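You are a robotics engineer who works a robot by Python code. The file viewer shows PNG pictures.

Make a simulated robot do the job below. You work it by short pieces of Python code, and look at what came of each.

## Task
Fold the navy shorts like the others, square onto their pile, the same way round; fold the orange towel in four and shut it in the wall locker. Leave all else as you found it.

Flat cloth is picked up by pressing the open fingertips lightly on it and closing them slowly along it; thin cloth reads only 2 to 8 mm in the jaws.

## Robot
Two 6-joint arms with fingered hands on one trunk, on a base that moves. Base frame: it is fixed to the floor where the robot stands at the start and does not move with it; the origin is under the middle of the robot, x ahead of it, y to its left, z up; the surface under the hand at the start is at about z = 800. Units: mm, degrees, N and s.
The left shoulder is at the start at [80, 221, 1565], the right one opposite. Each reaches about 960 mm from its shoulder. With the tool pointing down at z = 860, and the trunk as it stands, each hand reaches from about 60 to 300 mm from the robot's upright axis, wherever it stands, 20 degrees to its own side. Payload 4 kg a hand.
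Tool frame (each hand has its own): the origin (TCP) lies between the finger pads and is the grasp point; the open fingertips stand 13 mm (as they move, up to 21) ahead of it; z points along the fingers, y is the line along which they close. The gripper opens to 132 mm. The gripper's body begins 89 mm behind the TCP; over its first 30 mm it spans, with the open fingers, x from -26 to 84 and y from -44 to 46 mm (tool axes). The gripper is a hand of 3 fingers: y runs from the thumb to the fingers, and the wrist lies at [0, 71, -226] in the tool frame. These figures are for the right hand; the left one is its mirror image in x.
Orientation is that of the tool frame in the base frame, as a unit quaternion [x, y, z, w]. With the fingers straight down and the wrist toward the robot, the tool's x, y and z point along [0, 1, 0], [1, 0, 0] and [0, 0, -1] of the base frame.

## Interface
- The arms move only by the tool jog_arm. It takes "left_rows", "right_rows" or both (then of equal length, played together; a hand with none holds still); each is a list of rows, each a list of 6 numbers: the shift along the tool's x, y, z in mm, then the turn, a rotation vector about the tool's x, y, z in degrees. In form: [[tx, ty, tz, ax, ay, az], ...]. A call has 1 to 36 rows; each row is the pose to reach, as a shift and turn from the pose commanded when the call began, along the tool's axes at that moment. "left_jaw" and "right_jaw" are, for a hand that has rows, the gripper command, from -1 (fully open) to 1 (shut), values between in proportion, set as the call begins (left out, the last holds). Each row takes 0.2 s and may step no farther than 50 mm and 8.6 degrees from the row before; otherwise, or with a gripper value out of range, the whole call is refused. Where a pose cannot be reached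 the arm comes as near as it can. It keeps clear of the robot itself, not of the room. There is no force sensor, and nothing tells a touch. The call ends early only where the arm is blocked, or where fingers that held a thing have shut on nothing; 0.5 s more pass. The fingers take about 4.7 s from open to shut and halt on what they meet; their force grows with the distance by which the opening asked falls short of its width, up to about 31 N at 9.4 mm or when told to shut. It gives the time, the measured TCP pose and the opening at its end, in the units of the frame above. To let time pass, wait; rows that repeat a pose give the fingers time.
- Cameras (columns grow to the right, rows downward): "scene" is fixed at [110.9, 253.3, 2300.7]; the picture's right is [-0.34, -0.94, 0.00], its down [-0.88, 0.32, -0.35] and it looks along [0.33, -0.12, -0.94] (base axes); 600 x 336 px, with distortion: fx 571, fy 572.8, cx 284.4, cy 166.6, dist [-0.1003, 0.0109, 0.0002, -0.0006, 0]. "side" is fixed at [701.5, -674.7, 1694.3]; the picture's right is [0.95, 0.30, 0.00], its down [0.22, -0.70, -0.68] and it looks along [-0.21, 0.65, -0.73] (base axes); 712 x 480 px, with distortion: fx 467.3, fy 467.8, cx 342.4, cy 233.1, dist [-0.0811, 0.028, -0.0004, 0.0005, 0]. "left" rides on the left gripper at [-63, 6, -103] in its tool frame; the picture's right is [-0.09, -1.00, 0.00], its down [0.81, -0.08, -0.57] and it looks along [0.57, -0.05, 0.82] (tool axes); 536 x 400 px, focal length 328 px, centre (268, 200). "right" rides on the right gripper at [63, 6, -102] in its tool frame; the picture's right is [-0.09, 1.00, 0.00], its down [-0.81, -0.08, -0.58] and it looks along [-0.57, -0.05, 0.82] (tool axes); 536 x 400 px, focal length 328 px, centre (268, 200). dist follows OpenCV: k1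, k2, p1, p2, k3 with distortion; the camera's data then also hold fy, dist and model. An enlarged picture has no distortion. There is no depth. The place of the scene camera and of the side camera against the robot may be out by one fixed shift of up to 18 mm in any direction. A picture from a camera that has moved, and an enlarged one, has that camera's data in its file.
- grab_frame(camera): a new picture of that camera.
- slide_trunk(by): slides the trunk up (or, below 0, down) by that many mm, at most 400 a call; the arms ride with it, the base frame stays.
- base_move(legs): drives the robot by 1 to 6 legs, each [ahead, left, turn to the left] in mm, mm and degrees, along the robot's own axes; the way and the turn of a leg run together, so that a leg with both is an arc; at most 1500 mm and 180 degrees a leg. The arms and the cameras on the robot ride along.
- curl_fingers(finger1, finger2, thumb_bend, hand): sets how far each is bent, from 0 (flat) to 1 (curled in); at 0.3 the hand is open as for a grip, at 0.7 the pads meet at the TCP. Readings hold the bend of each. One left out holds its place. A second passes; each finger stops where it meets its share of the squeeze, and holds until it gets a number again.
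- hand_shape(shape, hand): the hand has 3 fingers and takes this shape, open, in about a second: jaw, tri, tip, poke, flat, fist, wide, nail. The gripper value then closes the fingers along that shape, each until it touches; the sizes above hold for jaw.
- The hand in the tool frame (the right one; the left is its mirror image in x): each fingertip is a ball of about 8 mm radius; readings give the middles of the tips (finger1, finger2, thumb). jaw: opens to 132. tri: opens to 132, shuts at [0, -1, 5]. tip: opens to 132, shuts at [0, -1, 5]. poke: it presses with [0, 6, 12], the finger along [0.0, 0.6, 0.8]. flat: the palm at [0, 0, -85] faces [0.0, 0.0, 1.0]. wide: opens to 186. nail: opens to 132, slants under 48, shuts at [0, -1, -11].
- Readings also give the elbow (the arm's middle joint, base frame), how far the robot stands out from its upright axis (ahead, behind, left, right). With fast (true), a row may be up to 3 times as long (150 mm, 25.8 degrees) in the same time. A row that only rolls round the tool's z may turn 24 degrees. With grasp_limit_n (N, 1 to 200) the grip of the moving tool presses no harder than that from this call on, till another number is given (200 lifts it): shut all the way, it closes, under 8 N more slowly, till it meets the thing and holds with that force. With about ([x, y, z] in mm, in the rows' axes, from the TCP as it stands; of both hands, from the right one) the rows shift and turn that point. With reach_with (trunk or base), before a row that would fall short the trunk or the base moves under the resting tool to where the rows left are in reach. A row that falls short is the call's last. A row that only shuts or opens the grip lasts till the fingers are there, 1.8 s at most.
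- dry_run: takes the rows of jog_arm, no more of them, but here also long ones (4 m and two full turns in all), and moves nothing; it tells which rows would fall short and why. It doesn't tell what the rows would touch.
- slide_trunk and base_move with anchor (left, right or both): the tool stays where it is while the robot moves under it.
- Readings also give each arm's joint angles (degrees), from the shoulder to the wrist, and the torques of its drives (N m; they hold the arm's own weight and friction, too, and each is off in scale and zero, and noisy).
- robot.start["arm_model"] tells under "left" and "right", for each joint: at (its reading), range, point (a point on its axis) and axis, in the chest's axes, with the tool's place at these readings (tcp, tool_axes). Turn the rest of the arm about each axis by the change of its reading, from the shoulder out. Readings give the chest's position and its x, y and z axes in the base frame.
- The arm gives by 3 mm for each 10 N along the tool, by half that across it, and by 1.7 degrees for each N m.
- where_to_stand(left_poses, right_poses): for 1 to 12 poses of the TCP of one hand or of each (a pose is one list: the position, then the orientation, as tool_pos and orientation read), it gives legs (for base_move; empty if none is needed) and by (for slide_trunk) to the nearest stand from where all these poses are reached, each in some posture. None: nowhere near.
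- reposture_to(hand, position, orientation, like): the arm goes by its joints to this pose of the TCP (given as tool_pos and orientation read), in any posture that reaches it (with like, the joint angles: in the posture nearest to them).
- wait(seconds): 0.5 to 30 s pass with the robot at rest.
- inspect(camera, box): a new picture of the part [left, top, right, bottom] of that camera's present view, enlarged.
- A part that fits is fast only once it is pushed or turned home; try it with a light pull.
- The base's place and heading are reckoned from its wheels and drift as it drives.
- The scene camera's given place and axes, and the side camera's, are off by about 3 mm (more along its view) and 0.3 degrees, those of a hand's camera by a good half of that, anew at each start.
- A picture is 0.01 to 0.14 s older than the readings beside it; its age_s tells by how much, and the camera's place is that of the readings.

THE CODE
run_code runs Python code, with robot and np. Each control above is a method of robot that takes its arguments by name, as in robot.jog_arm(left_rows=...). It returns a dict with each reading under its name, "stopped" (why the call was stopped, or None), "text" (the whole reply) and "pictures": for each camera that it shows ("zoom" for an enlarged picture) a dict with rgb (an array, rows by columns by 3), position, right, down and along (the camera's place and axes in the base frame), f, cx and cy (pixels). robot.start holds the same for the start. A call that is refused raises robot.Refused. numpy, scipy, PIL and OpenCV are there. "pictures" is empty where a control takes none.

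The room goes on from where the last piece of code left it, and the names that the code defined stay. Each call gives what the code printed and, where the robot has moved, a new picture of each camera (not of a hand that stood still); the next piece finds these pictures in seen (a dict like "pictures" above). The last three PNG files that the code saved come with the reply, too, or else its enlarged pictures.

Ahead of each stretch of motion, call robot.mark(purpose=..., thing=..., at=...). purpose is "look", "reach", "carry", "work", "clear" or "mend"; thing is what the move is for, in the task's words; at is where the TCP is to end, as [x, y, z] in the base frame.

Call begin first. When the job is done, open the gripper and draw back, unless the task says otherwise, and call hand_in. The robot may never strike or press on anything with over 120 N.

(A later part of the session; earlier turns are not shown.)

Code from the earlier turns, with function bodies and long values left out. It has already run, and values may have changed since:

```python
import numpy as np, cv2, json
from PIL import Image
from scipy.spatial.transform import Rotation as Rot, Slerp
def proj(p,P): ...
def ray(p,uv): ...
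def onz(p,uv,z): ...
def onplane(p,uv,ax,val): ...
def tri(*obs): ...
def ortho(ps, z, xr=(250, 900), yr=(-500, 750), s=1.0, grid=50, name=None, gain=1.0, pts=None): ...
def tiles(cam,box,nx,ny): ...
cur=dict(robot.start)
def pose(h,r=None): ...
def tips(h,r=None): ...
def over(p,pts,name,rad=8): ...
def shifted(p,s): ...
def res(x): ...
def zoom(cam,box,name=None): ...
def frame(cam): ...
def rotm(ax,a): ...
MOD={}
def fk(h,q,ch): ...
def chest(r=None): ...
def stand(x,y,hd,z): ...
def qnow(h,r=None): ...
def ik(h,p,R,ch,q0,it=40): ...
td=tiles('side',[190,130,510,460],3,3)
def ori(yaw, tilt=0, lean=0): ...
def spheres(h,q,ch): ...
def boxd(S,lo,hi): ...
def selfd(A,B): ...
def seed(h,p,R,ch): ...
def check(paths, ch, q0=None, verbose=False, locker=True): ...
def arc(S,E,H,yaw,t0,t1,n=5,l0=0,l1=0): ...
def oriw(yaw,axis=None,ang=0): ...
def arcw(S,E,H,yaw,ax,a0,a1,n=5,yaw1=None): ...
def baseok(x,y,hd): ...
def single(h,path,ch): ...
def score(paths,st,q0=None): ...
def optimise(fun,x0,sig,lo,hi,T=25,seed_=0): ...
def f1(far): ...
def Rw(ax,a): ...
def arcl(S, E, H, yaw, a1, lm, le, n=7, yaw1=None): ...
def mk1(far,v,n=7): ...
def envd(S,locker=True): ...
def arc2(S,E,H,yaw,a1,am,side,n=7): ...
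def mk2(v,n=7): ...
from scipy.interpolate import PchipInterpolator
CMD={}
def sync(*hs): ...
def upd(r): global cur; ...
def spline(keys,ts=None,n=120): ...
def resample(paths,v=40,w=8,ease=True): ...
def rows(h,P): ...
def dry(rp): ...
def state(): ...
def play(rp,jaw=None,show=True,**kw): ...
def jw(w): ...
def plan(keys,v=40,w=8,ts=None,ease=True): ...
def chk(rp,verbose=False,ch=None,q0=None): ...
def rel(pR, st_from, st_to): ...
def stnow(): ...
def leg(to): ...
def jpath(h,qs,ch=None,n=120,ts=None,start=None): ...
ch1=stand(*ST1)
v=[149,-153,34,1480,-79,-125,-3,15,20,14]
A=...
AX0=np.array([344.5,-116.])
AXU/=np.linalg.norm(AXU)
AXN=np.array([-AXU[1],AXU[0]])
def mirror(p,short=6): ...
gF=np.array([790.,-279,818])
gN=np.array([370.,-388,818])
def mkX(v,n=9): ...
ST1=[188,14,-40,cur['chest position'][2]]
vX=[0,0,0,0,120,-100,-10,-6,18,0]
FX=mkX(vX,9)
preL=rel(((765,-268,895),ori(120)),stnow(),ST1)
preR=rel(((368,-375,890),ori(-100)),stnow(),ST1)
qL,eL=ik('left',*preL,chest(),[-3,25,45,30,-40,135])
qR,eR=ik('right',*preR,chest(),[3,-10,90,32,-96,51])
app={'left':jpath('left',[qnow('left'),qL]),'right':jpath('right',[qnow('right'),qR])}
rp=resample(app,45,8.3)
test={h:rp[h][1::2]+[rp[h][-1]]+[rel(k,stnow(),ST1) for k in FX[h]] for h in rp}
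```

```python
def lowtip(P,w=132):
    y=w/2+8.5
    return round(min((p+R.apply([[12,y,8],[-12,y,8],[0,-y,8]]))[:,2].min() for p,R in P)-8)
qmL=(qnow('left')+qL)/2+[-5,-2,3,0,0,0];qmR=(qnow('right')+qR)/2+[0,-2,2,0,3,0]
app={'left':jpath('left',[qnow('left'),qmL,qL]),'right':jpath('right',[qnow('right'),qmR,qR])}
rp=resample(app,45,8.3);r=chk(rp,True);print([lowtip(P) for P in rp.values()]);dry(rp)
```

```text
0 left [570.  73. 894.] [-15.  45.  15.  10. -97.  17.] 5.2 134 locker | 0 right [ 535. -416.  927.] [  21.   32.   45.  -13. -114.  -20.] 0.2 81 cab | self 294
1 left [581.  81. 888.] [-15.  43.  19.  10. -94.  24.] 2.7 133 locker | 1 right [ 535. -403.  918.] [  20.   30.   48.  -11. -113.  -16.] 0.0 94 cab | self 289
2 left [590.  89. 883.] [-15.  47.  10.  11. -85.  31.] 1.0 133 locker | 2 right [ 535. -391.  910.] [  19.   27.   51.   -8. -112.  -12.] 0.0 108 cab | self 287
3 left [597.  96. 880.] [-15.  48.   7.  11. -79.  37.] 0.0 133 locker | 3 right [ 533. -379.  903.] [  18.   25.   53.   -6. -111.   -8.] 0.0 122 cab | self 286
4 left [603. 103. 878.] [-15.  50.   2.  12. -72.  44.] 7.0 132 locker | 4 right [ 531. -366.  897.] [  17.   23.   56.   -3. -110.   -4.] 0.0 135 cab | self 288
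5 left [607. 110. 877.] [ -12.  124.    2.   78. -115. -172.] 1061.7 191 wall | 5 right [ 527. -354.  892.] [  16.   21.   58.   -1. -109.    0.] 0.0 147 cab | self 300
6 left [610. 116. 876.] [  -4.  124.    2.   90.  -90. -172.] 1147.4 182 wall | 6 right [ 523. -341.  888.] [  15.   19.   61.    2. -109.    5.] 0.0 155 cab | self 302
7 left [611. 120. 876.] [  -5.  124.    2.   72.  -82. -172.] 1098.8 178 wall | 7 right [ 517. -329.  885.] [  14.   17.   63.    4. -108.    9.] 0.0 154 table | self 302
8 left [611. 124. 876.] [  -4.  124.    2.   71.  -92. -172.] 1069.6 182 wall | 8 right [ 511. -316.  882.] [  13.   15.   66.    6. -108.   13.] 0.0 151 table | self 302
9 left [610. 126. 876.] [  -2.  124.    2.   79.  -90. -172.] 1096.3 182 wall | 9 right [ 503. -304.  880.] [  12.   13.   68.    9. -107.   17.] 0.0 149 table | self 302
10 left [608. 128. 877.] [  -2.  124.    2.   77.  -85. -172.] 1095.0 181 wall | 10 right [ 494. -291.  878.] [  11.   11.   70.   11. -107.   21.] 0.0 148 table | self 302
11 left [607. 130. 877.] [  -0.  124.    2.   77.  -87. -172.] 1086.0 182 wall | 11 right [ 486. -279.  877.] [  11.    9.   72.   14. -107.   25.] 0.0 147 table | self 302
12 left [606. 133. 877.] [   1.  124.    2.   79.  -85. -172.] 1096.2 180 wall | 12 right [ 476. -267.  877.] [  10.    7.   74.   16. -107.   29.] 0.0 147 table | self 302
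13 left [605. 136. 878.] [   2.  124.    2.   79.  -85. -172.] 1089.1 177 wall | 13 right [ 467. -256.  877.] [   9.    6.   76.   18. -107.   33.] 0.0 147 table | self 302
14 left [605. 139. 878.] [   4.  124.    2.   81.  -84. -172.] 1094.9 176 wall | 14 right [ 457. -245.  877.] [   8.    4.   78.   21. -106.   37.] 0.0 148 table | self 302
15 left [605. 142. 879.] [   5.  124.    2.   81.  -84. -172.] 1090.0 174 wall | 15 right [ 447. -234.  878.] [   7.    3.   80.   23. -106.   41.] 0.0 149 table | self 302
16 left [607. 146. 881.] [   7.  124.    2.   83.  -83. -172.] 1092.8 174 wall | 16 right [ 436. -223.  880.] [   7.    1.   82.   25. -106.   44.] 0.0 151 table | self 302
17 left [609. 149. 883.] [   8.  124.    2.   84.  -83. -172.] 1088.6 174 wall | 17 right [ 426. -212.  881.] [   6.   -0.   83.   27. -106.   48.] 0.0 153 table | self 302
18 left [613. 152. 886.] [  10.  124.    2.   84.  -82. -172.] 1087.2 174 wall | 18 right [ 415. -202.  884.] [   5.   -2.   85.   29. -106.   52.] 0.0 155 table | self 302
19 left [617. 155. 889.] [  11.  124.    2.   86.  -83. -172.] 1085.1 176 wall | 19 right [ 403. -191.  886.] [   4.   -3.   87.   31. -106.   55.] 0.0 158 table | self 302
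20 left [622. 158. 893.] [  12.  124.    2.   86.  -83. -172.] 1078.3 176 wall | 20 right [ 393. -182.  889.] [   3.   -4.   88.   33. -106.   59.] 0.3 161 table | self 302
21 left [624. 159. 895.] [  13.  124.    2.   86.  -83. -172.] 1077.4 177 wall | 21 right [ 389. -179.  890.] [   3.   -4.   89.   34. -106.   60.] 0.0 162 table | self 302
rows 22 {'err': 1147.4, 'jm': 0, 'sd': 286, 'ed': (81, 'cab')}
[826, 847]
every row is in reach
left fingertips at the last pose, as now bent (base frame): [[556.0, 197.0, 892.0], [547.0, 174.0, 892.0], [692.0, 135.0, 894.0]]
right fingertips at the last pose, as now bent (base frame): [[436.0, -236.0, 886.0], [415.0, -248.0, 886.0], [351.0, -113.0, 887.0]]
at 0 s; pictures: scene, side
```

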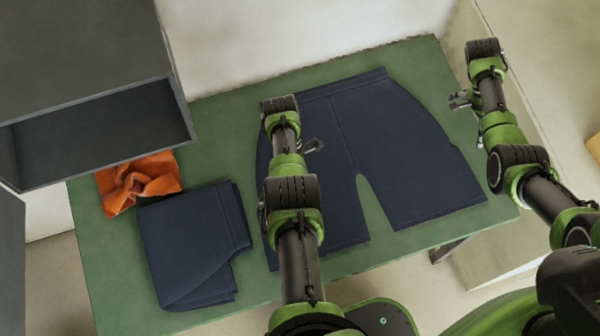

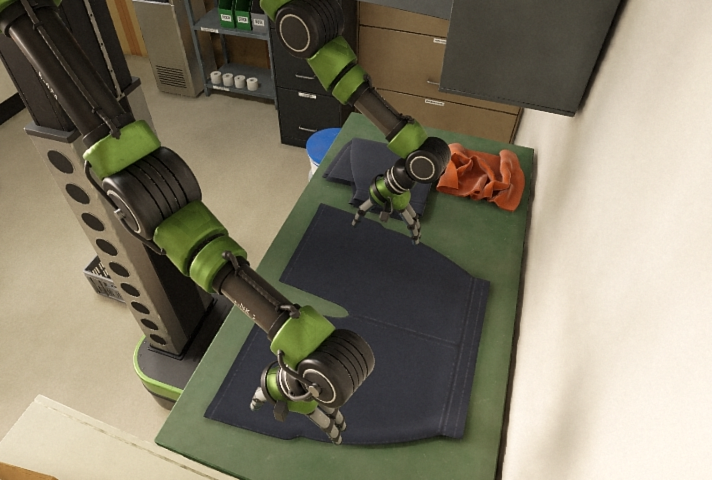

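```python
def chest(r=None):
    r=r or cur;R=Rot.from_matrix(np.array(r['chest axes']).T).as_matrix()
    return np.array(r['chest position'],float)+R@np.array([3.2,-1.2,-2.]),R
def stand(x,y,hd,z):
    R=Rot.from_euler('z',hd,degrees=True).as_matrix()@rotm([0,1,0],0.0033);return np.array([x,y,z])+R@np.array([7.,-5.5,-2]),R
qL,eL=ik('left',*preL,chest(),qL);qR,eR=ik('right',*preR,chest(),qR)
qmL=(qnow('left')+qL)/2+[-4,-5,12,0,-3,0];qmR=(qnow('right')+qR)/2+[0,-3,5,0,1,0]
app={'left':jpath('left',[qnow('left'),qmL,qL]),'right':jpath('right',[qnow('right'),qmR,qR])}
rp=resample(app,45,8.3);r=chk(rp);print([lowtip(P,90) for P in rp.values()]);dry(rp)
print([np.round(a[0]).tolist() for a in rp['left'][::3]])
if r and min(lowtip(P,90) for P in rp.values())>845:
    robot.mark(purpose='reach',thing='navy shorts',at=[790,-279,818])
    r=play(rp,jaw={'left':jw(36),'right':jw(36)});print(r['text'])
```

```text
rows 22 {'err': 0.3, 'jm': 0, 'sd': 248, 'ed': (44, 'locker')}
[857, 860]
every row is in reach
left fingertips at the last pose, as now bent (base frame): [[556.0, 197.0, 892.0], [547.0, 174.0, 892.0], [692.0, 135.0, 893.0]]
right fingertips at the last pose, as now bent (base frame): [[436.0, -236.0, 886.0], [415.0, -248.0, 886.0], [351.0, -113.0, 887.0]]
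[[572.0, 72.0, 895.0], [609.0, 94.0, 890.0], [625.0, 115.0, 895.0], [622.0, 131.0, 899.0], [613.0, 141.0, 897.0], [609.0, 150.0, 896.0], [614.0, 155.0, 895.0], [624.0, 159.0, 895.0]]
left [621.  160.1 897. ] err [-3.1  1.2  2. ] 0.1 w 37.8 q [ -4.  16.  65.  15. -43. 157.] tipz [883.6 884.5 885.6] tq [-0.15 15.77  7.71  0.15  0.63  0.05]
right [ 388.1 -177.2  891.3] err [-1.2  1.5  1.3] 0.1 w 36.5 q [   3.   -5.   90.   34. -106.   60.] tipz [878.5 877.8 879.3] tq [ 0.31  7.21  5.88  0.43 -0.24 -0.24]
time_s: 5.7
left_tool_pos: [621.0, 160.1, 897.0]
left_orientation: [-0.574, 0.819, 0.0, -0.001]
left_gripper_width: 37.8
left_shape: jaw
left_bend: [0.59, 0.59, 0.59]
left_fingertips: [[-12.0, 26.5, 5.4], [12.3, 26.2, 4.6], [-0.5, -26.0, 3.4]]
left_joint angles: [-4.4, 16.3, 0.0, 64.6, 14.8, -42.7, 157.1]
left_joint torques: [-0.15, 15.77, -0.84, 7.71, 0.15, 0.63, 0.05]
left_elbow: [221.0, 210.0, 1215.0]
right_tool_pos: [388.1, -177.2, 891.3]
right_orientation: [0.966, 0.259, -0.001, 0.0]
right_gripper_width: 36.5
right_shape: jaw
right_bend: [0.6, 0.6, 0.59]
right_fingertips: [[11.5, 24.9, 4.8], [-12.1, 24.2, 5.5], [0.0, -27.3, 4.0]]
right_joint angles: [2.9, -5.0, 0.0, 89.7, 34.1, -106.0, 60.3]
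right_joint torques: [0.31, 7.21, -0.51, 5.88, 0.43, -0.24, -0.24]
right_elbow: [85.0, -221.0, 1188.0]
left joints allow a turn about the tool's z of: [90.0, -10.0]
right joints allow a turn about the tool's z of: [100.0, -20.0]
trunk travel left (down, up): [-817.0, 23.0]
robot x, y, heading: [1.1, 2.9, 0.1]
stands out: [690.0, 290.0, 300.0, 300.0]
chest position: [3.3, -0.2, 1564.5]
chest axes: [[1.0, 0.0, -0.0021], [0.0, 1.0, 0.0001], [0.0021, -0.0001, 1.0]]
at 6 s; pictures: scene, right, left, side
```

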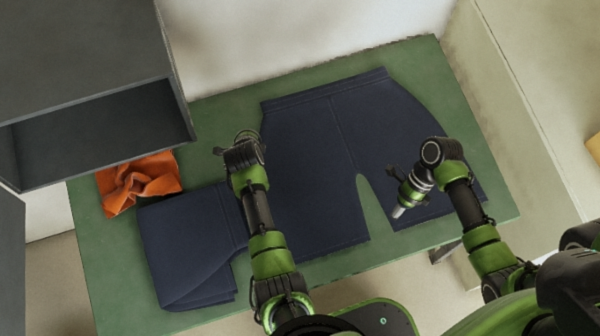

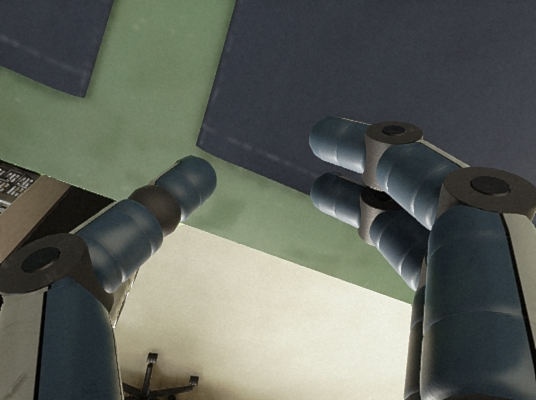

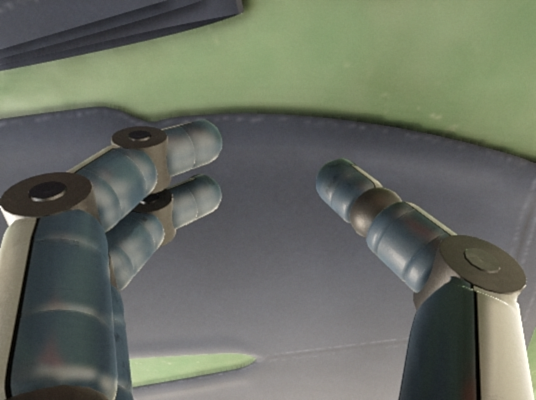

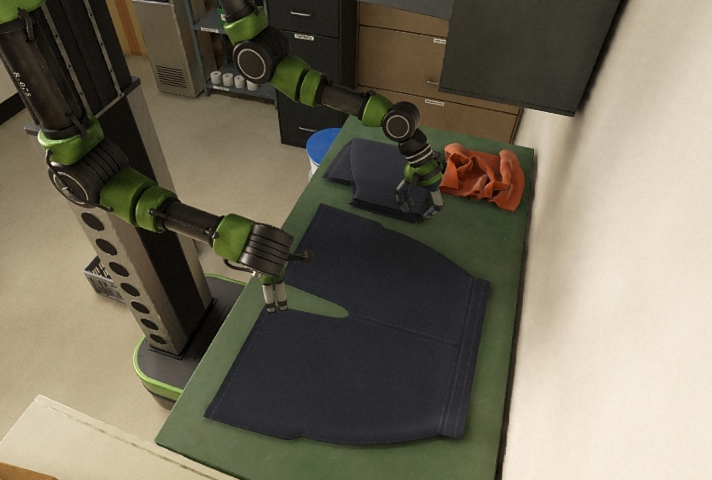

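```python
R1=dict(seen)
sc=frame('scene');sd=frame('side')
pileS=zoom('scene',[125,170,270,320]);pileD=zoom('side',[315,125,450,230],'z1.png')
towD=zoom('side',[425,130,540,220],'z2.png');towS=zoom('scene',[85,135,195,225])
h1=zoom('side',[255,265,375,345]);h2=zoom('scene',[340,160,420,250])
Image.fromarray(np.vstack([h1['rgb'][:,:600],h2['rgb']])).save('z3.png');print(h1['rgb'].shape)
for nm,k,uv in [('HRi','right',(197,146)),('HLi','right',(84,97)),('crotch','left',(257,358)),('pile low far','left',(242,10))]:
    print(nm,[onz(R1[k],uv,z).round(1).tolist() for z in (800,805,810)])
```

```text
(481, 712, 3)
HRi [[341.5, -147.9, 800.0], [344.2, -148.0, 805.0], [346.9, -148.0, 810.0]]
HLi [[344.0, -77.5, 800.0], [346.6, -79.3, 805.0], [349.2, -81.2, 810.0]]
crotch [[534.3, -123.7, 800.0], [536.9, -115.1, 805.0], [539.5, -106.4, 810.0]]
pile low far [[618.8, 207.5, 800.0], [619.2, 207.9, 805.0], [619.7, 208.2, 810.0]]
at 6 s; pictures: z1.png, z2.png, z3.png
```

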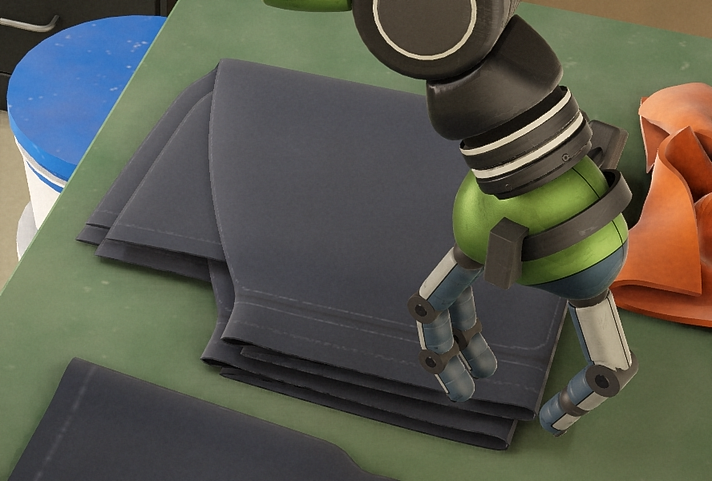

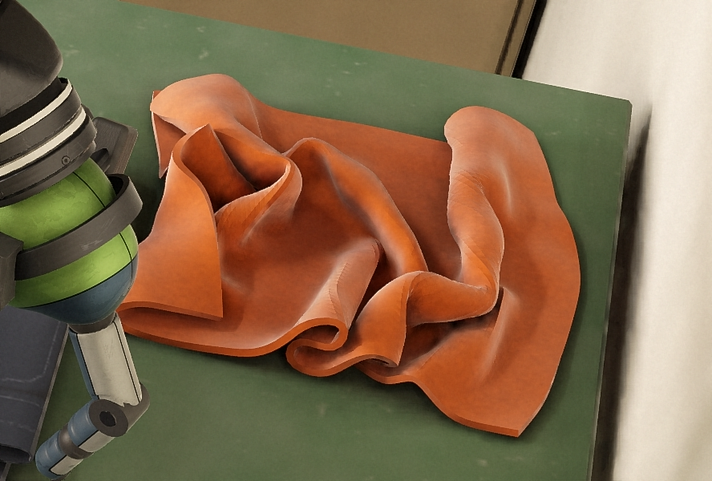

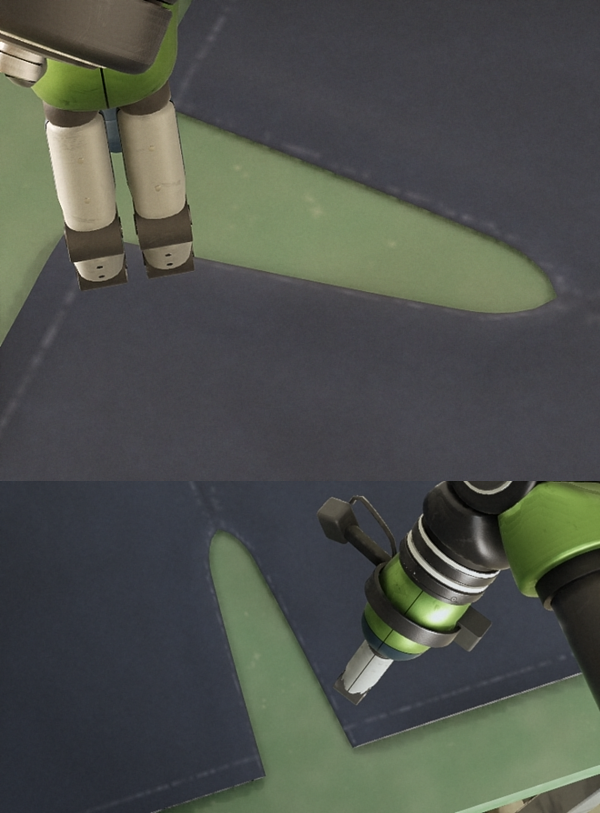

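```python
def drive(to,**kw):
    l=leg(to);r=robot.base_move(legs=[l],**kw);upd(r);sync();print(l,'->',cur['robot x, y, heading'],cur['chest position']);state();return r
robot.mark(purpose='reach',thing='navy shorts',at=[790,-279,818])
r=drive(ST1)
```

```text
[175.5, 75.7, -40.1] -> [191.0, 9.3, -40.8] [194.8, 6.6, 1564.5]
left [ 765.5 -272.8  896.2] err [0. 0. 0.] 0.0 w 37.8 q [ -4.  16.  65.  15. -43. 157.] tipz [882.8 883.7 884.7] tq [-0.2  14.8   7.37  0.06  0.74  0.11]
right [ 368.6 -377.1  890.5] err [0. 0. 0.] 0.0 w 36.5 q [   3.   -5.   90.   34. -106.   60.] tipz [877.6 877.  878.5] tq [ 0.66  6.75  5.85  0.4  -0.23 -0.28]
at 8 s; pictures: scene, right, left, side
```

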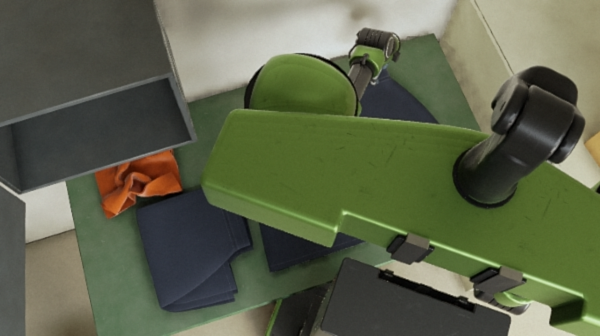

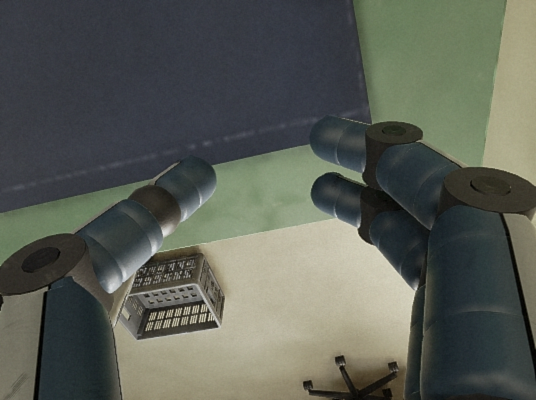

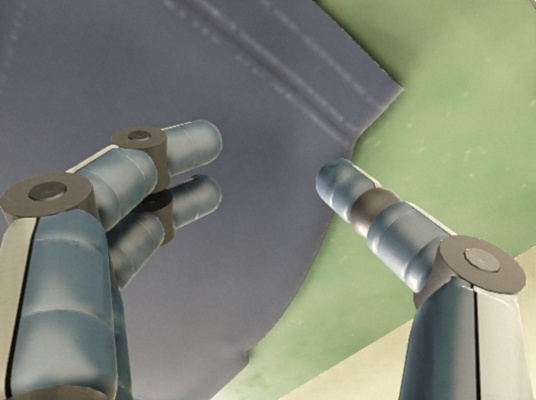

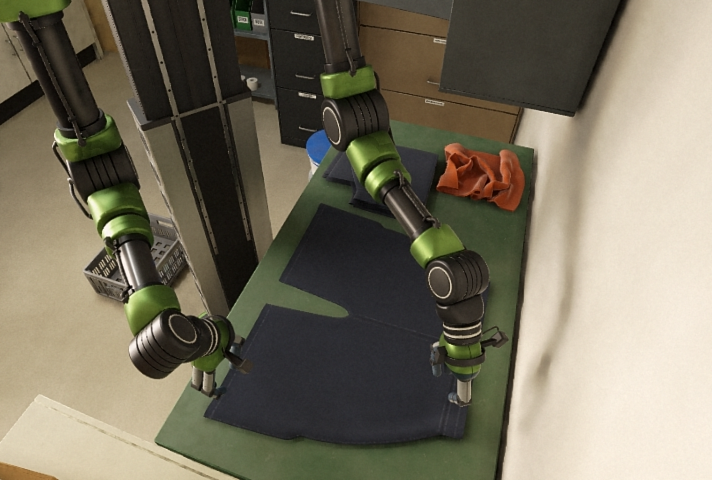

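```python
R2=dict(seen)
def inter(a,b,c,d):
    l1=np.cross([*a,1],[*b,1]);l2=np.cross([*c,1],[*d,1]);x=np.cross(l1,l2);return x[:2]/x[2]
zl=zoom('left',[320,30,480,150],'z1.png');zr=zoom('right',[290,60,450,180],'z2.png')
for z in (800,803,806):
    print(z,'WR',onz(R2['left'],(404,88),z).round(1),'wb base',onz(R2['left'],(356,143),z).round(1),'notch',onz(R2['left'],(249,351),z).round(1),'HRo',onz(R2['right'],inter((352,0),(369,110),(0,213),(310,139)),z).round(1),onz(R2['right'],(0,213),z).round(1))
ortho([R2['left'],R2['right']],803,xr=(270,900),yr=(-520,-100),s=1.6,name='o1.png',gain=1.2);
```

```text
800 WR [ 815.6 -336.5  800. ] wb base [ 772.9 -338.   800. ] notch [ 522.4 -415.6  800. ] HRo [ 336.4 -434.1  800. ] [ 341.9 -162.2  800. ]
803 WR [ 815.6 -335.   803. ] wb base [ 773.6 -336.4  803. ] notch [ 526.8 -412.9  803. ] HRo [ 337.9 -433.4  803. ] [ 343.3 -165.9  803. ]
806 WR [ 815.7 -333.5  806. ] wb base [ 774.3 -334.9  806. ] notch [ 531.3 -410.2  806. ] HRo [ 339.4 -432.8  806. ] [ 344.7 -169.5  806. ]
at 8 s; pictures: z1.png, z2.png, o1.png
```

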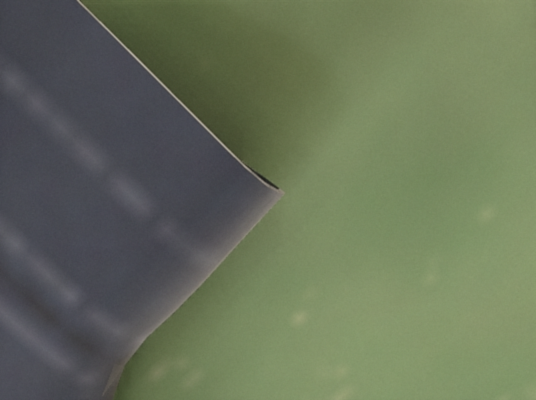

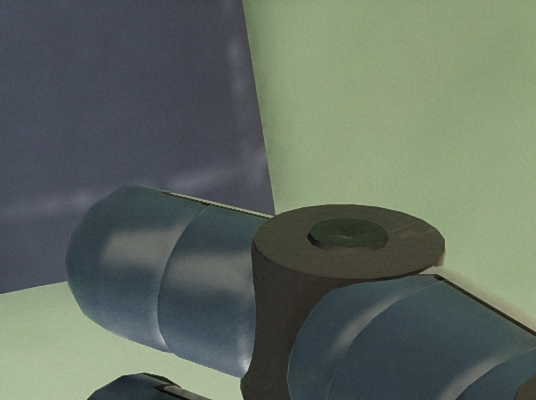

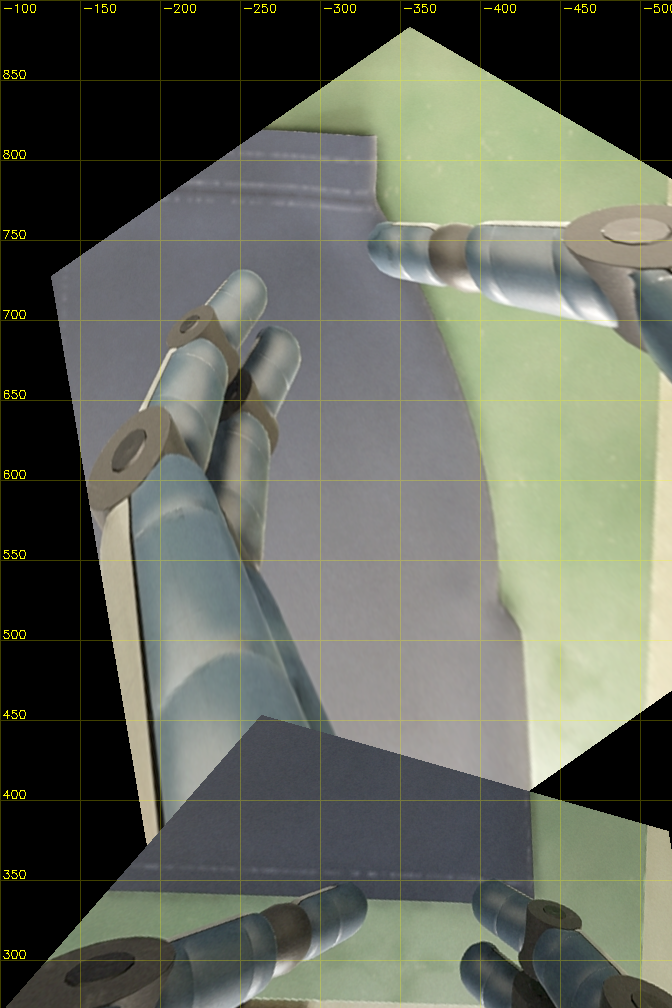

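```python
AX0=np.array([343.5,-117.]);AXU=np.array([825-343.5,-135.5+117.]);AXU/=np.linalg.norm(AXU);AXN=np.array([-AXU[1],AXU[0]])
rp=plan({'left':[((788,-297,855),ori(120)),((793,-301.5,832),ori(120))],'right':[((365,-398,850),ori(-100)),((364.3,-401.5,826),ori(-100))]},v=25,ts=[0,0.62,1])
chk(rp);dry(rp)
r=play(rp)
```

```text
rows 5 {'err': 0.2, 'jm': 9, 'sd': 291, 'ed': (13, 'cab')}
every row is in reach
left fingertips at the last pose, as now bent (base frame): [[790.0, -273.0, 828.0], [769.0, -285.0, 828.0], [806.0, -325.0, 829.0]]
right fingertips at the last pose, as now bent (base frame): [[371.0, -428.0, 822.0], [347.0, -424.0, 822.0], [368.0, -375.0, 822.0]]
left [ 792.3 -301.8  832.2] err [-0.7 -0.3  0.2] 0.1 w 37.8 q [ -4.  37.  17.  33. -18. 137.] tipz [818.8 819.6 820.8] tq [-0.04 20.36  5.55  0.07  0.62  0.08]
right [ 363.5 -401.3  826.3] err [-0.8  0.2  0.3] 0.2 w 36.5 q [  6.   0.  72.  31. -98.  51.] tipz [813.5 812.8 814.3] tq [ 0.28  9.42  5.15  0.43 -0.2  -0.23]
at 10 s; pictures: scene, right, left, side
```

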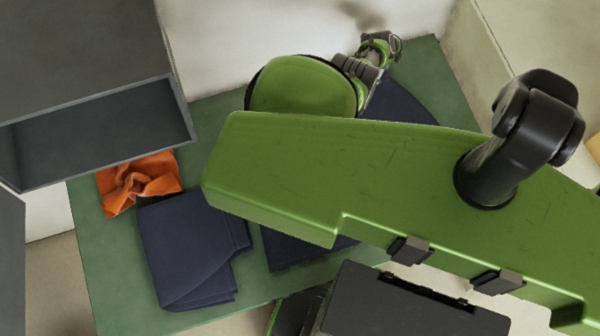

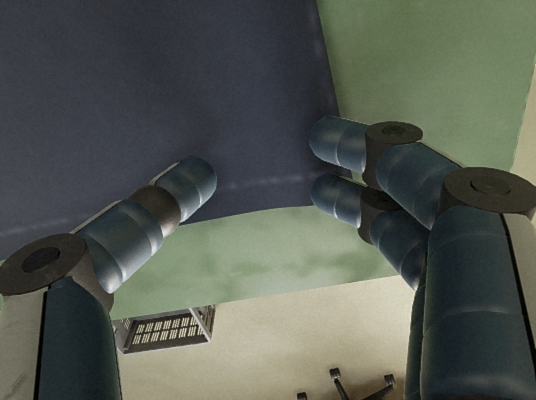

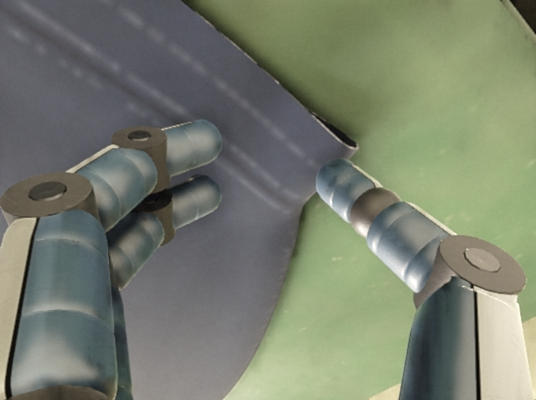

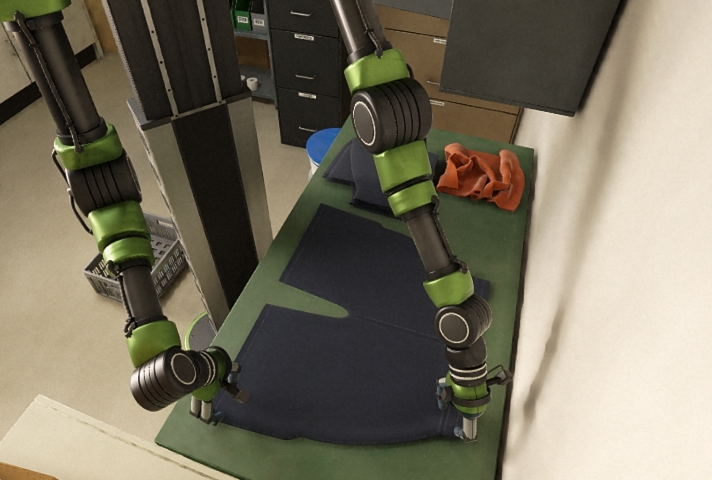

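```python
R3=dict(seen)
zl3=zoom('left',[230,70,430,220],'z1.png');zr3=zoom('right',[170,90,400,260],'z2.png')
s1=zoom('side',[410,380,510,450]);s2=zoom('side',[170,370,270,440])
Image.fromarray(np.hstack([s1['rgb'],s2['rgb']])).save('z3.png')
def zscan(pa,pb,xr,yr,zs=np.arange(792,822,1.)):
    o=[]
    for z in zs:
        A=ortho(pa,z,xr,yr,s=2,grid=0).astype(np.float32).mean(2);B=ortho(pb,z,xr,yr,s=2,grid=0).astype(np.float32).mean(2)
        A=cv2.GaussianBlur(A,(0,0),1.5)-cv2.GaussianBlur(A,(0,0),6);B=cv2.GaussianBlur(B,(0,0),1.5)-cv2.GaussianBlur(B,(0,0),6)
        o.append(float((A*B).sum()/np.sqrt((A*A).sum()*(B*B).sum()+1e-9)))
    i=int(np.argmax(o));return zs[i],round(o[i],2)
print('table L',zscan(R2['left'],R3['left'],(830,870),(-370,-320)),zscan(R2['left'],R3['left'],(800,850),(-395,-355)))
print('table R',zscan(R2['right'],R3['right'],(365,410),(-485,-445)))
print('waist',zscan(R2['left'],R3['left'],(770,812),(-285,-260)))
print('WR',tri((R2['left'],(404,88)),(R3['left'],(358,148))))
```

```text
table L (np.float64(821.0), 0.7) (np.float64(821.0), 0.25)
table R (np.float64(821.0), -0.17)
waist (np.float64(805.0), 0.3)
WR (array([ 815.7, -330.7,  811.6]), [0.0, 0.0])
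at 10 s; pictures: z1.png, z2.png, z3.png
```

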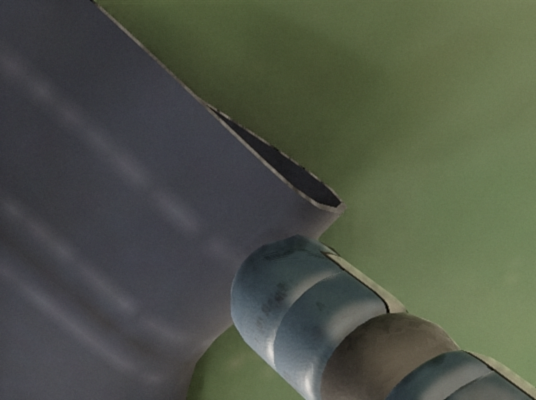

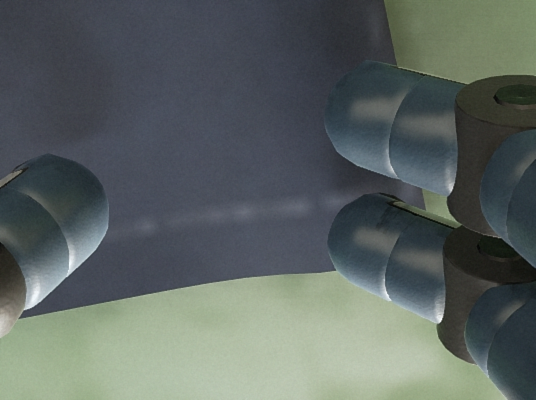

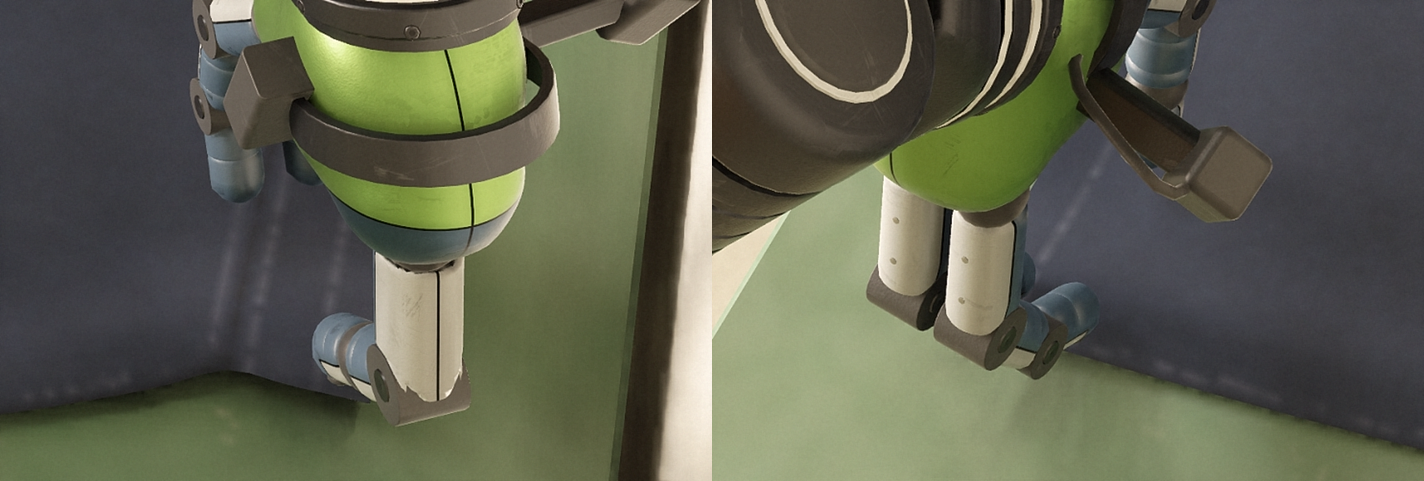

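```python
o=[ortho(p,803,(740,880),(-400,-240),s=4,grid=20,gain=1.2) for p in (R2['left'],R3['left'])]
Image.fromarray(np.hstack(o)).save('z1.png')
o=[ortho(p,803,(280,420),(-500,-320),s=4,grid=20,gain=1.2) for p in (R2['right'],R3['right'])]
Image.fromarray(np.hstack(o)).save('z2.png')
o=[ortho(p,803,(740,880),(-400,-240),s=4,grid=20,gain=1.2) for p in (td[-1],s1)]
Image.fromarray(np.hstack(o)).save('z3.png')
```

```text
at 10 s; pictures: z1.png, z2.png, z3.png
```

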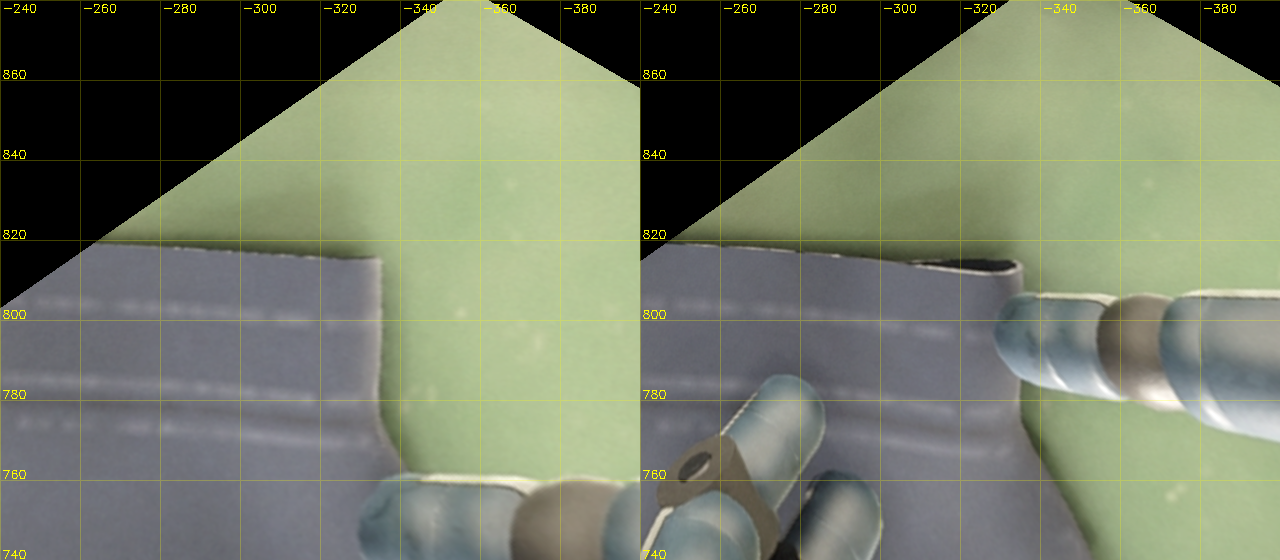

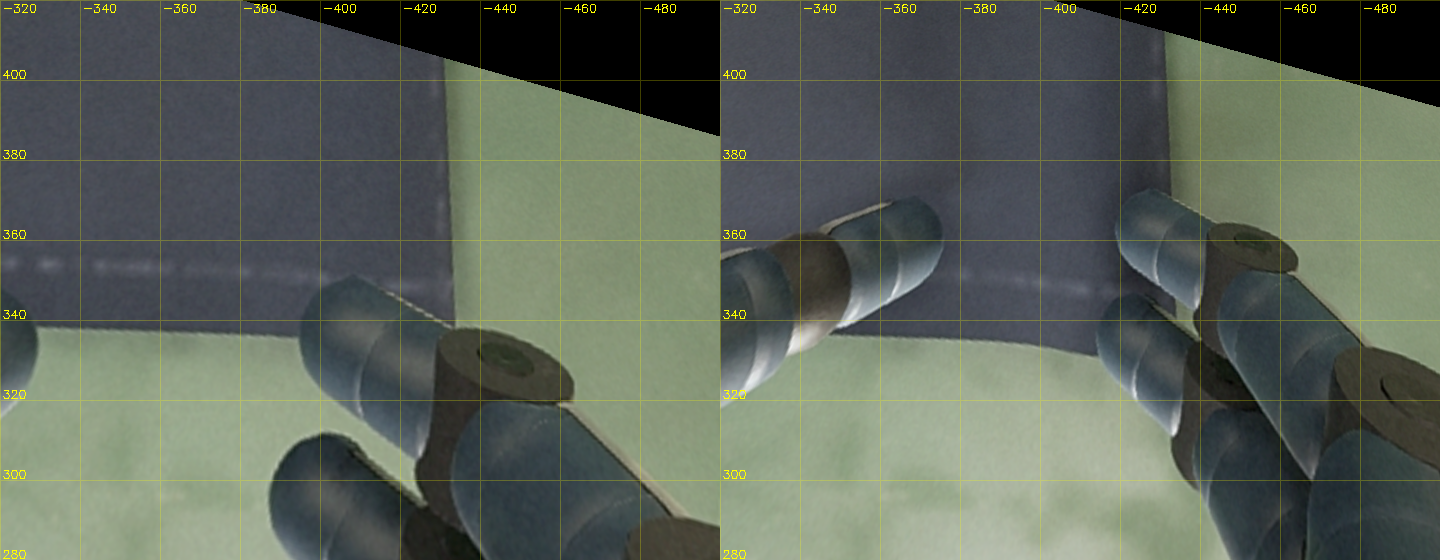

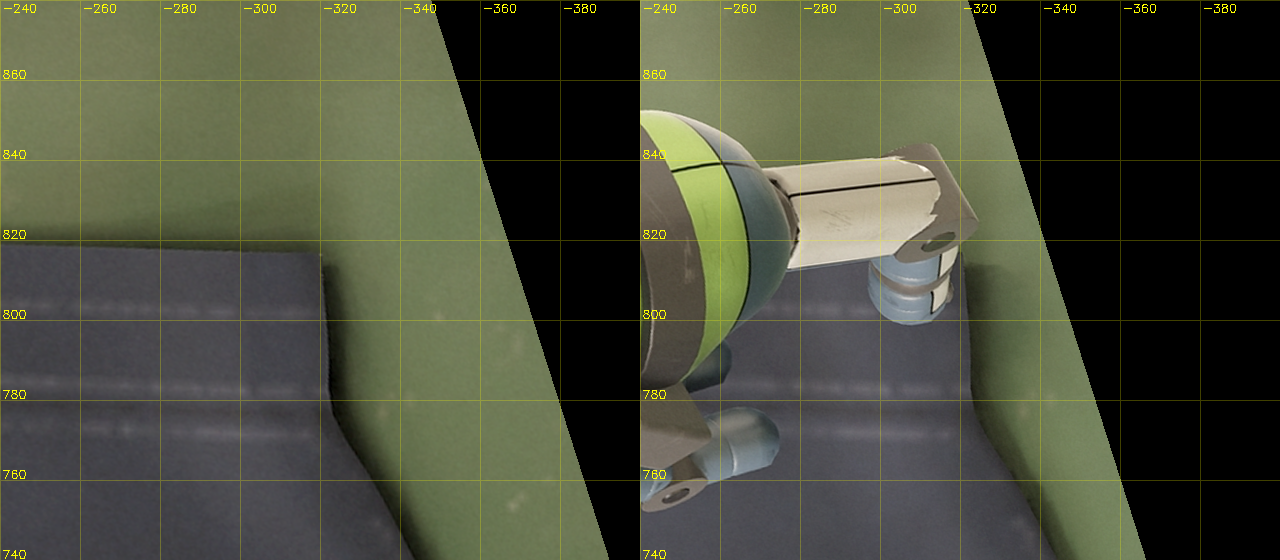

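```python
rp=plan({'left':[((794,-303,816),ori(120))],'right':[((365,-402.5,816),ori(-100))]},v=6,ease=False)
r=play(rp);print(cur['left_fingertips'],cur['right_fingertips'],cur['left_bend'],cur['right_bend'])
```

```text
left [ 792.1 -301.4  831.3] err [-1.9  1.6 15.3] 0.1 w 37.8 q [ -4.  38.  15.  34. -17. 135.] tipz [817.9 818.7 819.9] tq [ 0.03 21.55  4.36  0.21  0.6  -0.03]
right [ 363.7 -401.2  822.8] err [-1.3  1.3  6.8] 0.2 w 36.5 q [  6.   1.  72.  31. -98.  50.] tipz [810.  809.3 810.8] tq [ 0.95  8.52  5.48  0.31 -0.22 -0.29]
[[-12.0, 26.5, 5.4], [12.3, 26.2, 4.6], [-0.5, -26.0, 3.4]] [[11.5, 24.9, 4.8], [-12.1, 24.2, 5.5], [0.0, -27.3, 4.0]] [0.59, 0.59, 0.59] [0.6, 0.6, 0.59]
at 11 s; pictures: scene, right, side
```

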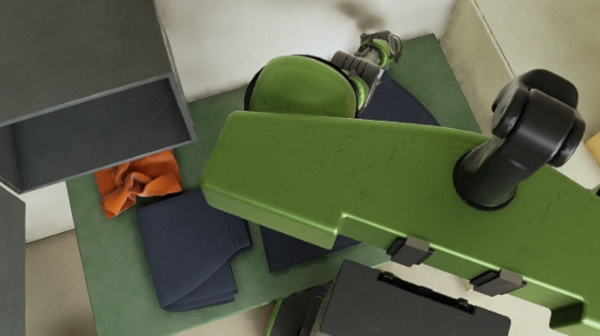

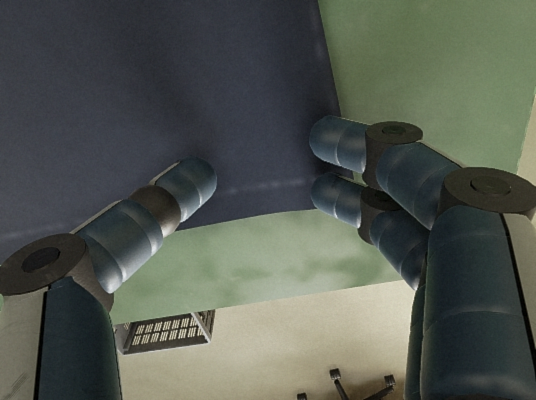

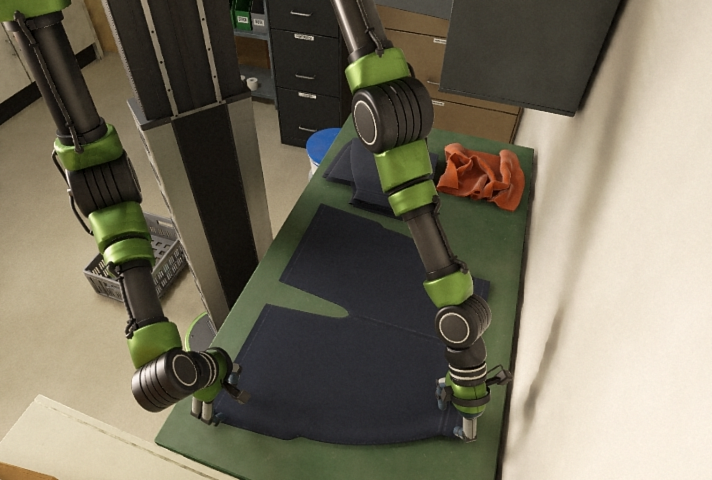

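```python
print(r['text'])
sync()
dry(plan({'left':[((794,-303,816),ori(120))]},v=6,ease=False))
print(ik('left',np.array([794,-303,816.]),ori(120),chest(),qnow('left')))
```

```text
time_s: 11.4
left_tool_pos: [792.1, -301.4, 831.3]
left_orientation: [-0.258, 0.966, 0.0, -0.001]
left_gripper_width: 37.8
left_shape: jaw
left_bend: [0.59, 0.59, 0.59]
left_fingertips: [[-12.0, 26.5, 5.4], [12.3, 26.2, 4.6], [-0.5, -26.0, 3.4]]
left_joint angles: [-4.5, 38.1, 0.0, 15.4, 34.5, -17.1, 135.2]
left_joint torques: [0.03, 21.55, -1.54, 4.36, 0.21, 0.6, -0.03]
left_elbow: [577.0, -59.0, 1293.0]
left hand out of reach, approached as far as the arm can: row 1 (row 1: the arm is stretched; short by 4.0 mm and 0.0 degrees)
right_tool_pos: [363.7, -401.2, 822.8]
right_orientation: [0.996, -0.089, -0.001, 0.0]
right_gripper_width: 36.5
right_shape: jaw
right_bend: [0.6, 0.6, 0.59]
right_fingertips: [[11.5, 24.9, 4.8], [-12.1, 24.2, 5.5], [0.0, -27.3, 4.0]]
right_joint angles: [6.2, 0.7, 0.0, 71.5, 31.3, -97.5, 50.4]
right_joint torques: [0.95, 8.52, -0.41, 5.48, 0.31, -0.22, -0.29]
right_elbow: [135.0, -240.0, 1190.0]
left joints allow a turn about the tool's z of: [0.0, 0.0]
right joints allow a turn about the tool's z of: [110.0, -240.0]
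trunk travel left (down, up): [-817.0, 23.0]
robot x, y, heading: [190.6, 9.4, -40.8]
stands out: [730.0, 290.0, 300.0, 310.0]
chest position: [191.9, 8.1, 1564.5]
chest axes: [[0.7581, -0.6522, -0.0026], [0.6522, 0.7581, 0.0002], [0.0019, -0.0019, 1.0]]
left hand would fall short: row 1, 2, 3 (row 1: the arm is stretched; short by 5.0 mm and 0.0 degrees; the last pose is in reach with the trunk moved by -100.0 mm; with reach_with the robot looks for a place from which the rows are in reach)
left fingertips at the last pose, as now bent (base frame): [[792.0, -274.0, 811.0], [771.0, -286.0, 811.0], [808.0, -326.0, 812.0]]
(array([ -4.54377635,  39.80316341,  10.2179627 ,  31.99012658,
       -13.11903287, 137.73044572]), 25.63762057133206)
at 11 s; pictures: scene, side
```

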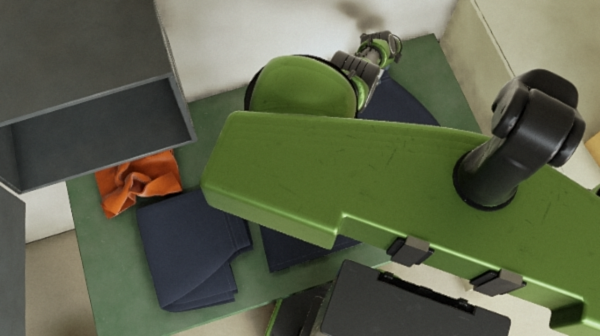

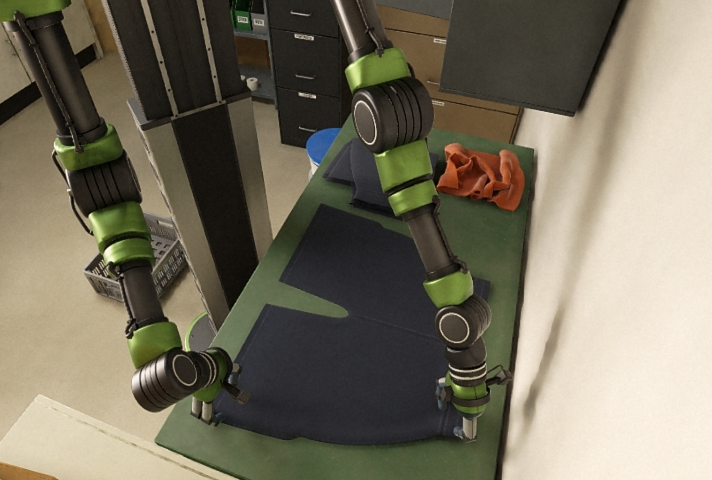

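```python
def play(rp,jaw=None,show=True,**kw):
    n=len(next(iter(rp.values())));k=int(np.ceil(n/36));m=int(np.ceil(n/k))
    for i in range(0,n,m):
        a={h+'_rows':rows(h,P[i:i+m]) for h,P in rp.items()}
        if jaw and i==0:a.update({h+'_jaw':float(v) for h,v in jaw.items()})
        r=robot.jog_arm(**a,**kw);upd(r)
        odd=[l for l in r['text'].split('\n') if not l.startswith(('time_s','left_','right_','left joints','right joints','trunk travel','robot x','stands out','chest '))]
        if odd:print(odd)
        r['ok']=True
        if r.get('stopped') or 'out of reach' in r['text'] or 'short by' in r['text']:
            r['ok']=False;sync(*rp);state();return r
        for h,P in rp.items():CMD[h]=P[min(i+m,n)-1]
    if show:state()
    return r
def check(paths,ch,q0=None,verbose=False,locker=True):
    n=len(next(iter(paths.values())));q={};E=0;JM=1e9;SD=1e9;ED=(1e9,'');Q=[];EL=999
    for i in range(n):
        c=ch[i] if isinstance(ch,list) else ch;S={}
        for h in paths:
            p,R=paths[h][i]
            if i==0 and (q0 is None or h not in q0):q[h],er=seed(h,p,R,c)
            else:q[h],er=ik(h,p,R,c,q[h] if i else q0[h])
            E=max(E,er);EL=min(EL,q[h][2])
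            if er>3 and not verbose:return None
            JM=min(JM,(q[h]-MOD[h]['rng'][:,0]).min(),(MOD[h]['rng'][:,1]-q[h]).min())
            S[h]=spheres(h,q[h],c);ed=envd(S[h],locker)
            if ed[0]<ED[0]:ED=ed
            if verbose:print(i,h[0],np.round(p),q[h].round(),round(er,1),round(ed[0]),ed[1],end=' | ')
        if len(S)==2:
            s=selfd(S['left'],S['right']);SD=min(SD,s)
            if verbose:print('self',round(s),end='')
        if verbose:print()
        Q.append(dict(q))
    return dict(err=round(E,1),jm=round(JM),elbow=round(EL),sd=round(SD),ed=(round(ED[0]),ED[1]),Q=Q)
for h in MOD:MOD[h]['rng'][2,0]=15
gF=np.array([786.,-290,815]);gN=np.array([368.,-387,815]);print(mirror(gF),mirror(gN))
for dz in (-25,-40):
    c=chest();c=(c[0]+[0,0,dz],c[1])
    FX={h:[(g,R)]+P[1:] for (h,P),g,R in zip(mkX([0,0,0,0,120,-100,-10,-6,25,0]).items(),(np.array([794,-303,812.]),np.array([365,-402,812.])),(ori(120),ori(-100)))}
    r=check(FX,c,{h:qnow(h) for h in FX},True)
```

```text
[797.73938965  15.54141159 815.        ] [388.41449285 144.32855715 815.        ]
0 l [ 794. -303.  812.] [ -5.  36.  21.  28. -20. 142.] 0.0 31 wall | 0 r [ 365. -402.  812.] [   6.    0.   75.   32. -100.   52.] 0.0 10 cab | self 302
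1 l [ 786. -278.  859.] [ -1.  21.  55.  26. -39. 148.] 0.0 33 wall | 1 r [ 369. -367.  882.] [   4.  -12.   99.   36. -101.   54.] 0.0 84 cab | self 302
2 l [ 788. -245.  898.] [  5.  15.  69.  32. -50. 145.] 0.3 28 wall | 2 r [ 371. -309.  940.] [ -4. -24. 117.  38. -94.  58.] 0.3 174 cab | self 273
3 l [ 790. -196.  924.] [ 13.  10.  79.  40. -58. 140.] 0.1 23 wall | 3 r [ 374. -223.  980.] [-29. -33. 128.  34. -76.  74.] 0.0 239 table | self 201
4 l [ 792. -137.  935.] [ 22.   7.  84.  48. -65. 133.] 0.1 20 wall | 4 r [ 378. -121.  995.] [-67. -31. 129.  11. -63. 111.] 0.0 251 table | self 119
5 l [794. -79. 928.] [ 32.   5.  83.  56. -71. 123.] 0.1 19 wall | 5 r [382. -20. 984.] [-90. -17. 119.  -5. -70. 136.] 0.1 238 table | self 36
6 l [796. -29. 905.] [ 41.   5.  77.  62. -75. 112.] 0.1 20 wall | 6 r [385.  67. 947.] [-98.  -2. 100.  -9. -74. 147.] 0.0 202 table | self 16
7 l [797.   4. 869.] [ 48.   7.  66.  68. -77. 100.] 0.2 22 wall | 7 r [388. 124. 892.] [-100.   11.   75.   -7.  -71.  153.] 0.0 145 table | self 15
8 l [798.  16. 825.] [ 51.  13.  47.  75. -77.  85.] 0.0 25 wall | 8 r [388. 144. 825.] [-98.  27.  39.  -3. -59. 157.] 0.2 75 table | self 60
0 l [ 794. -303.  812.] [ -5.  31.  34.  21. -27. 149.] 0.0 31 wall | 0 r [ 365. -402.  812.] [   6.   -1.   79.   32. -102.   53.] 0.0 10 cab | self 302
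1 l [ 786. -278.  859.] [ -1.  20.  59.  25. -42. 150.] 0.0 33 wall | 1 r [ 369. -367.  882.] [   4.  -12.  102.   36. -103.   56.] 0.0 84 cab | self 302
2 l [ 788. -245.  898.] [  5.  15.  72.  31. -52. 147.] 0.2 28 wall | 2 r [ 371. -309.  940.] [ -4. -24. 119.  39. -96.  60.] 0.3 174 cab | self 268
3 l [ 790. -196.  924.] [ 13.  10.  82.  39. -60. 142.] 0.1 23 wall | 3 r [ 374. -223.  980.] [-29. -33. 130.  33. -78.  75.] 0.0 239 table | self 197
4 l [ 792. -137.  935.] [ 22.   6.  87.  47. -67. 135.] 0.1 20 wall | 4 r [ 378. -121.  995.] [-67. -31. 131.  11. -66. 112.] 0.0 251 table | self 115
5 l [794. -79. 928.] [ 32.   4.  86.  55. -73. 125.] 0.1 19 wall | 5 r [382. -20. 984.] [-90. -17. 121.  -5. -72. 136.] 0.1 235 cab | self 29
6 l [796. -29. 905.] [ 41.   4.  81.  62. -77. 115.] 0.1 20 wall | 6 r [385.  67. 947.] [-98.  -2. 102.  -9. -76. 146.] 0.0 202 table | self 1
7 l [797.   4. 869.] [ 48.   6.  70.  68. -78. 103.] 0.1 22 wall | 7 r [388. 124. 892.] [-100.   11.   78.   -7.  -73.  153.] 0.0 145 table | self 4
8 l [798.  16. 825.] [ 51.  11.  53.  74. -78.  89.] 0.0 25 wall | 8 r [388. 144. 825.] [-98.  25.  45.  -3. -63. 157.] 0.1 75 table | self 40
at 11 s; pictures: none, as the robot has not moved
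```

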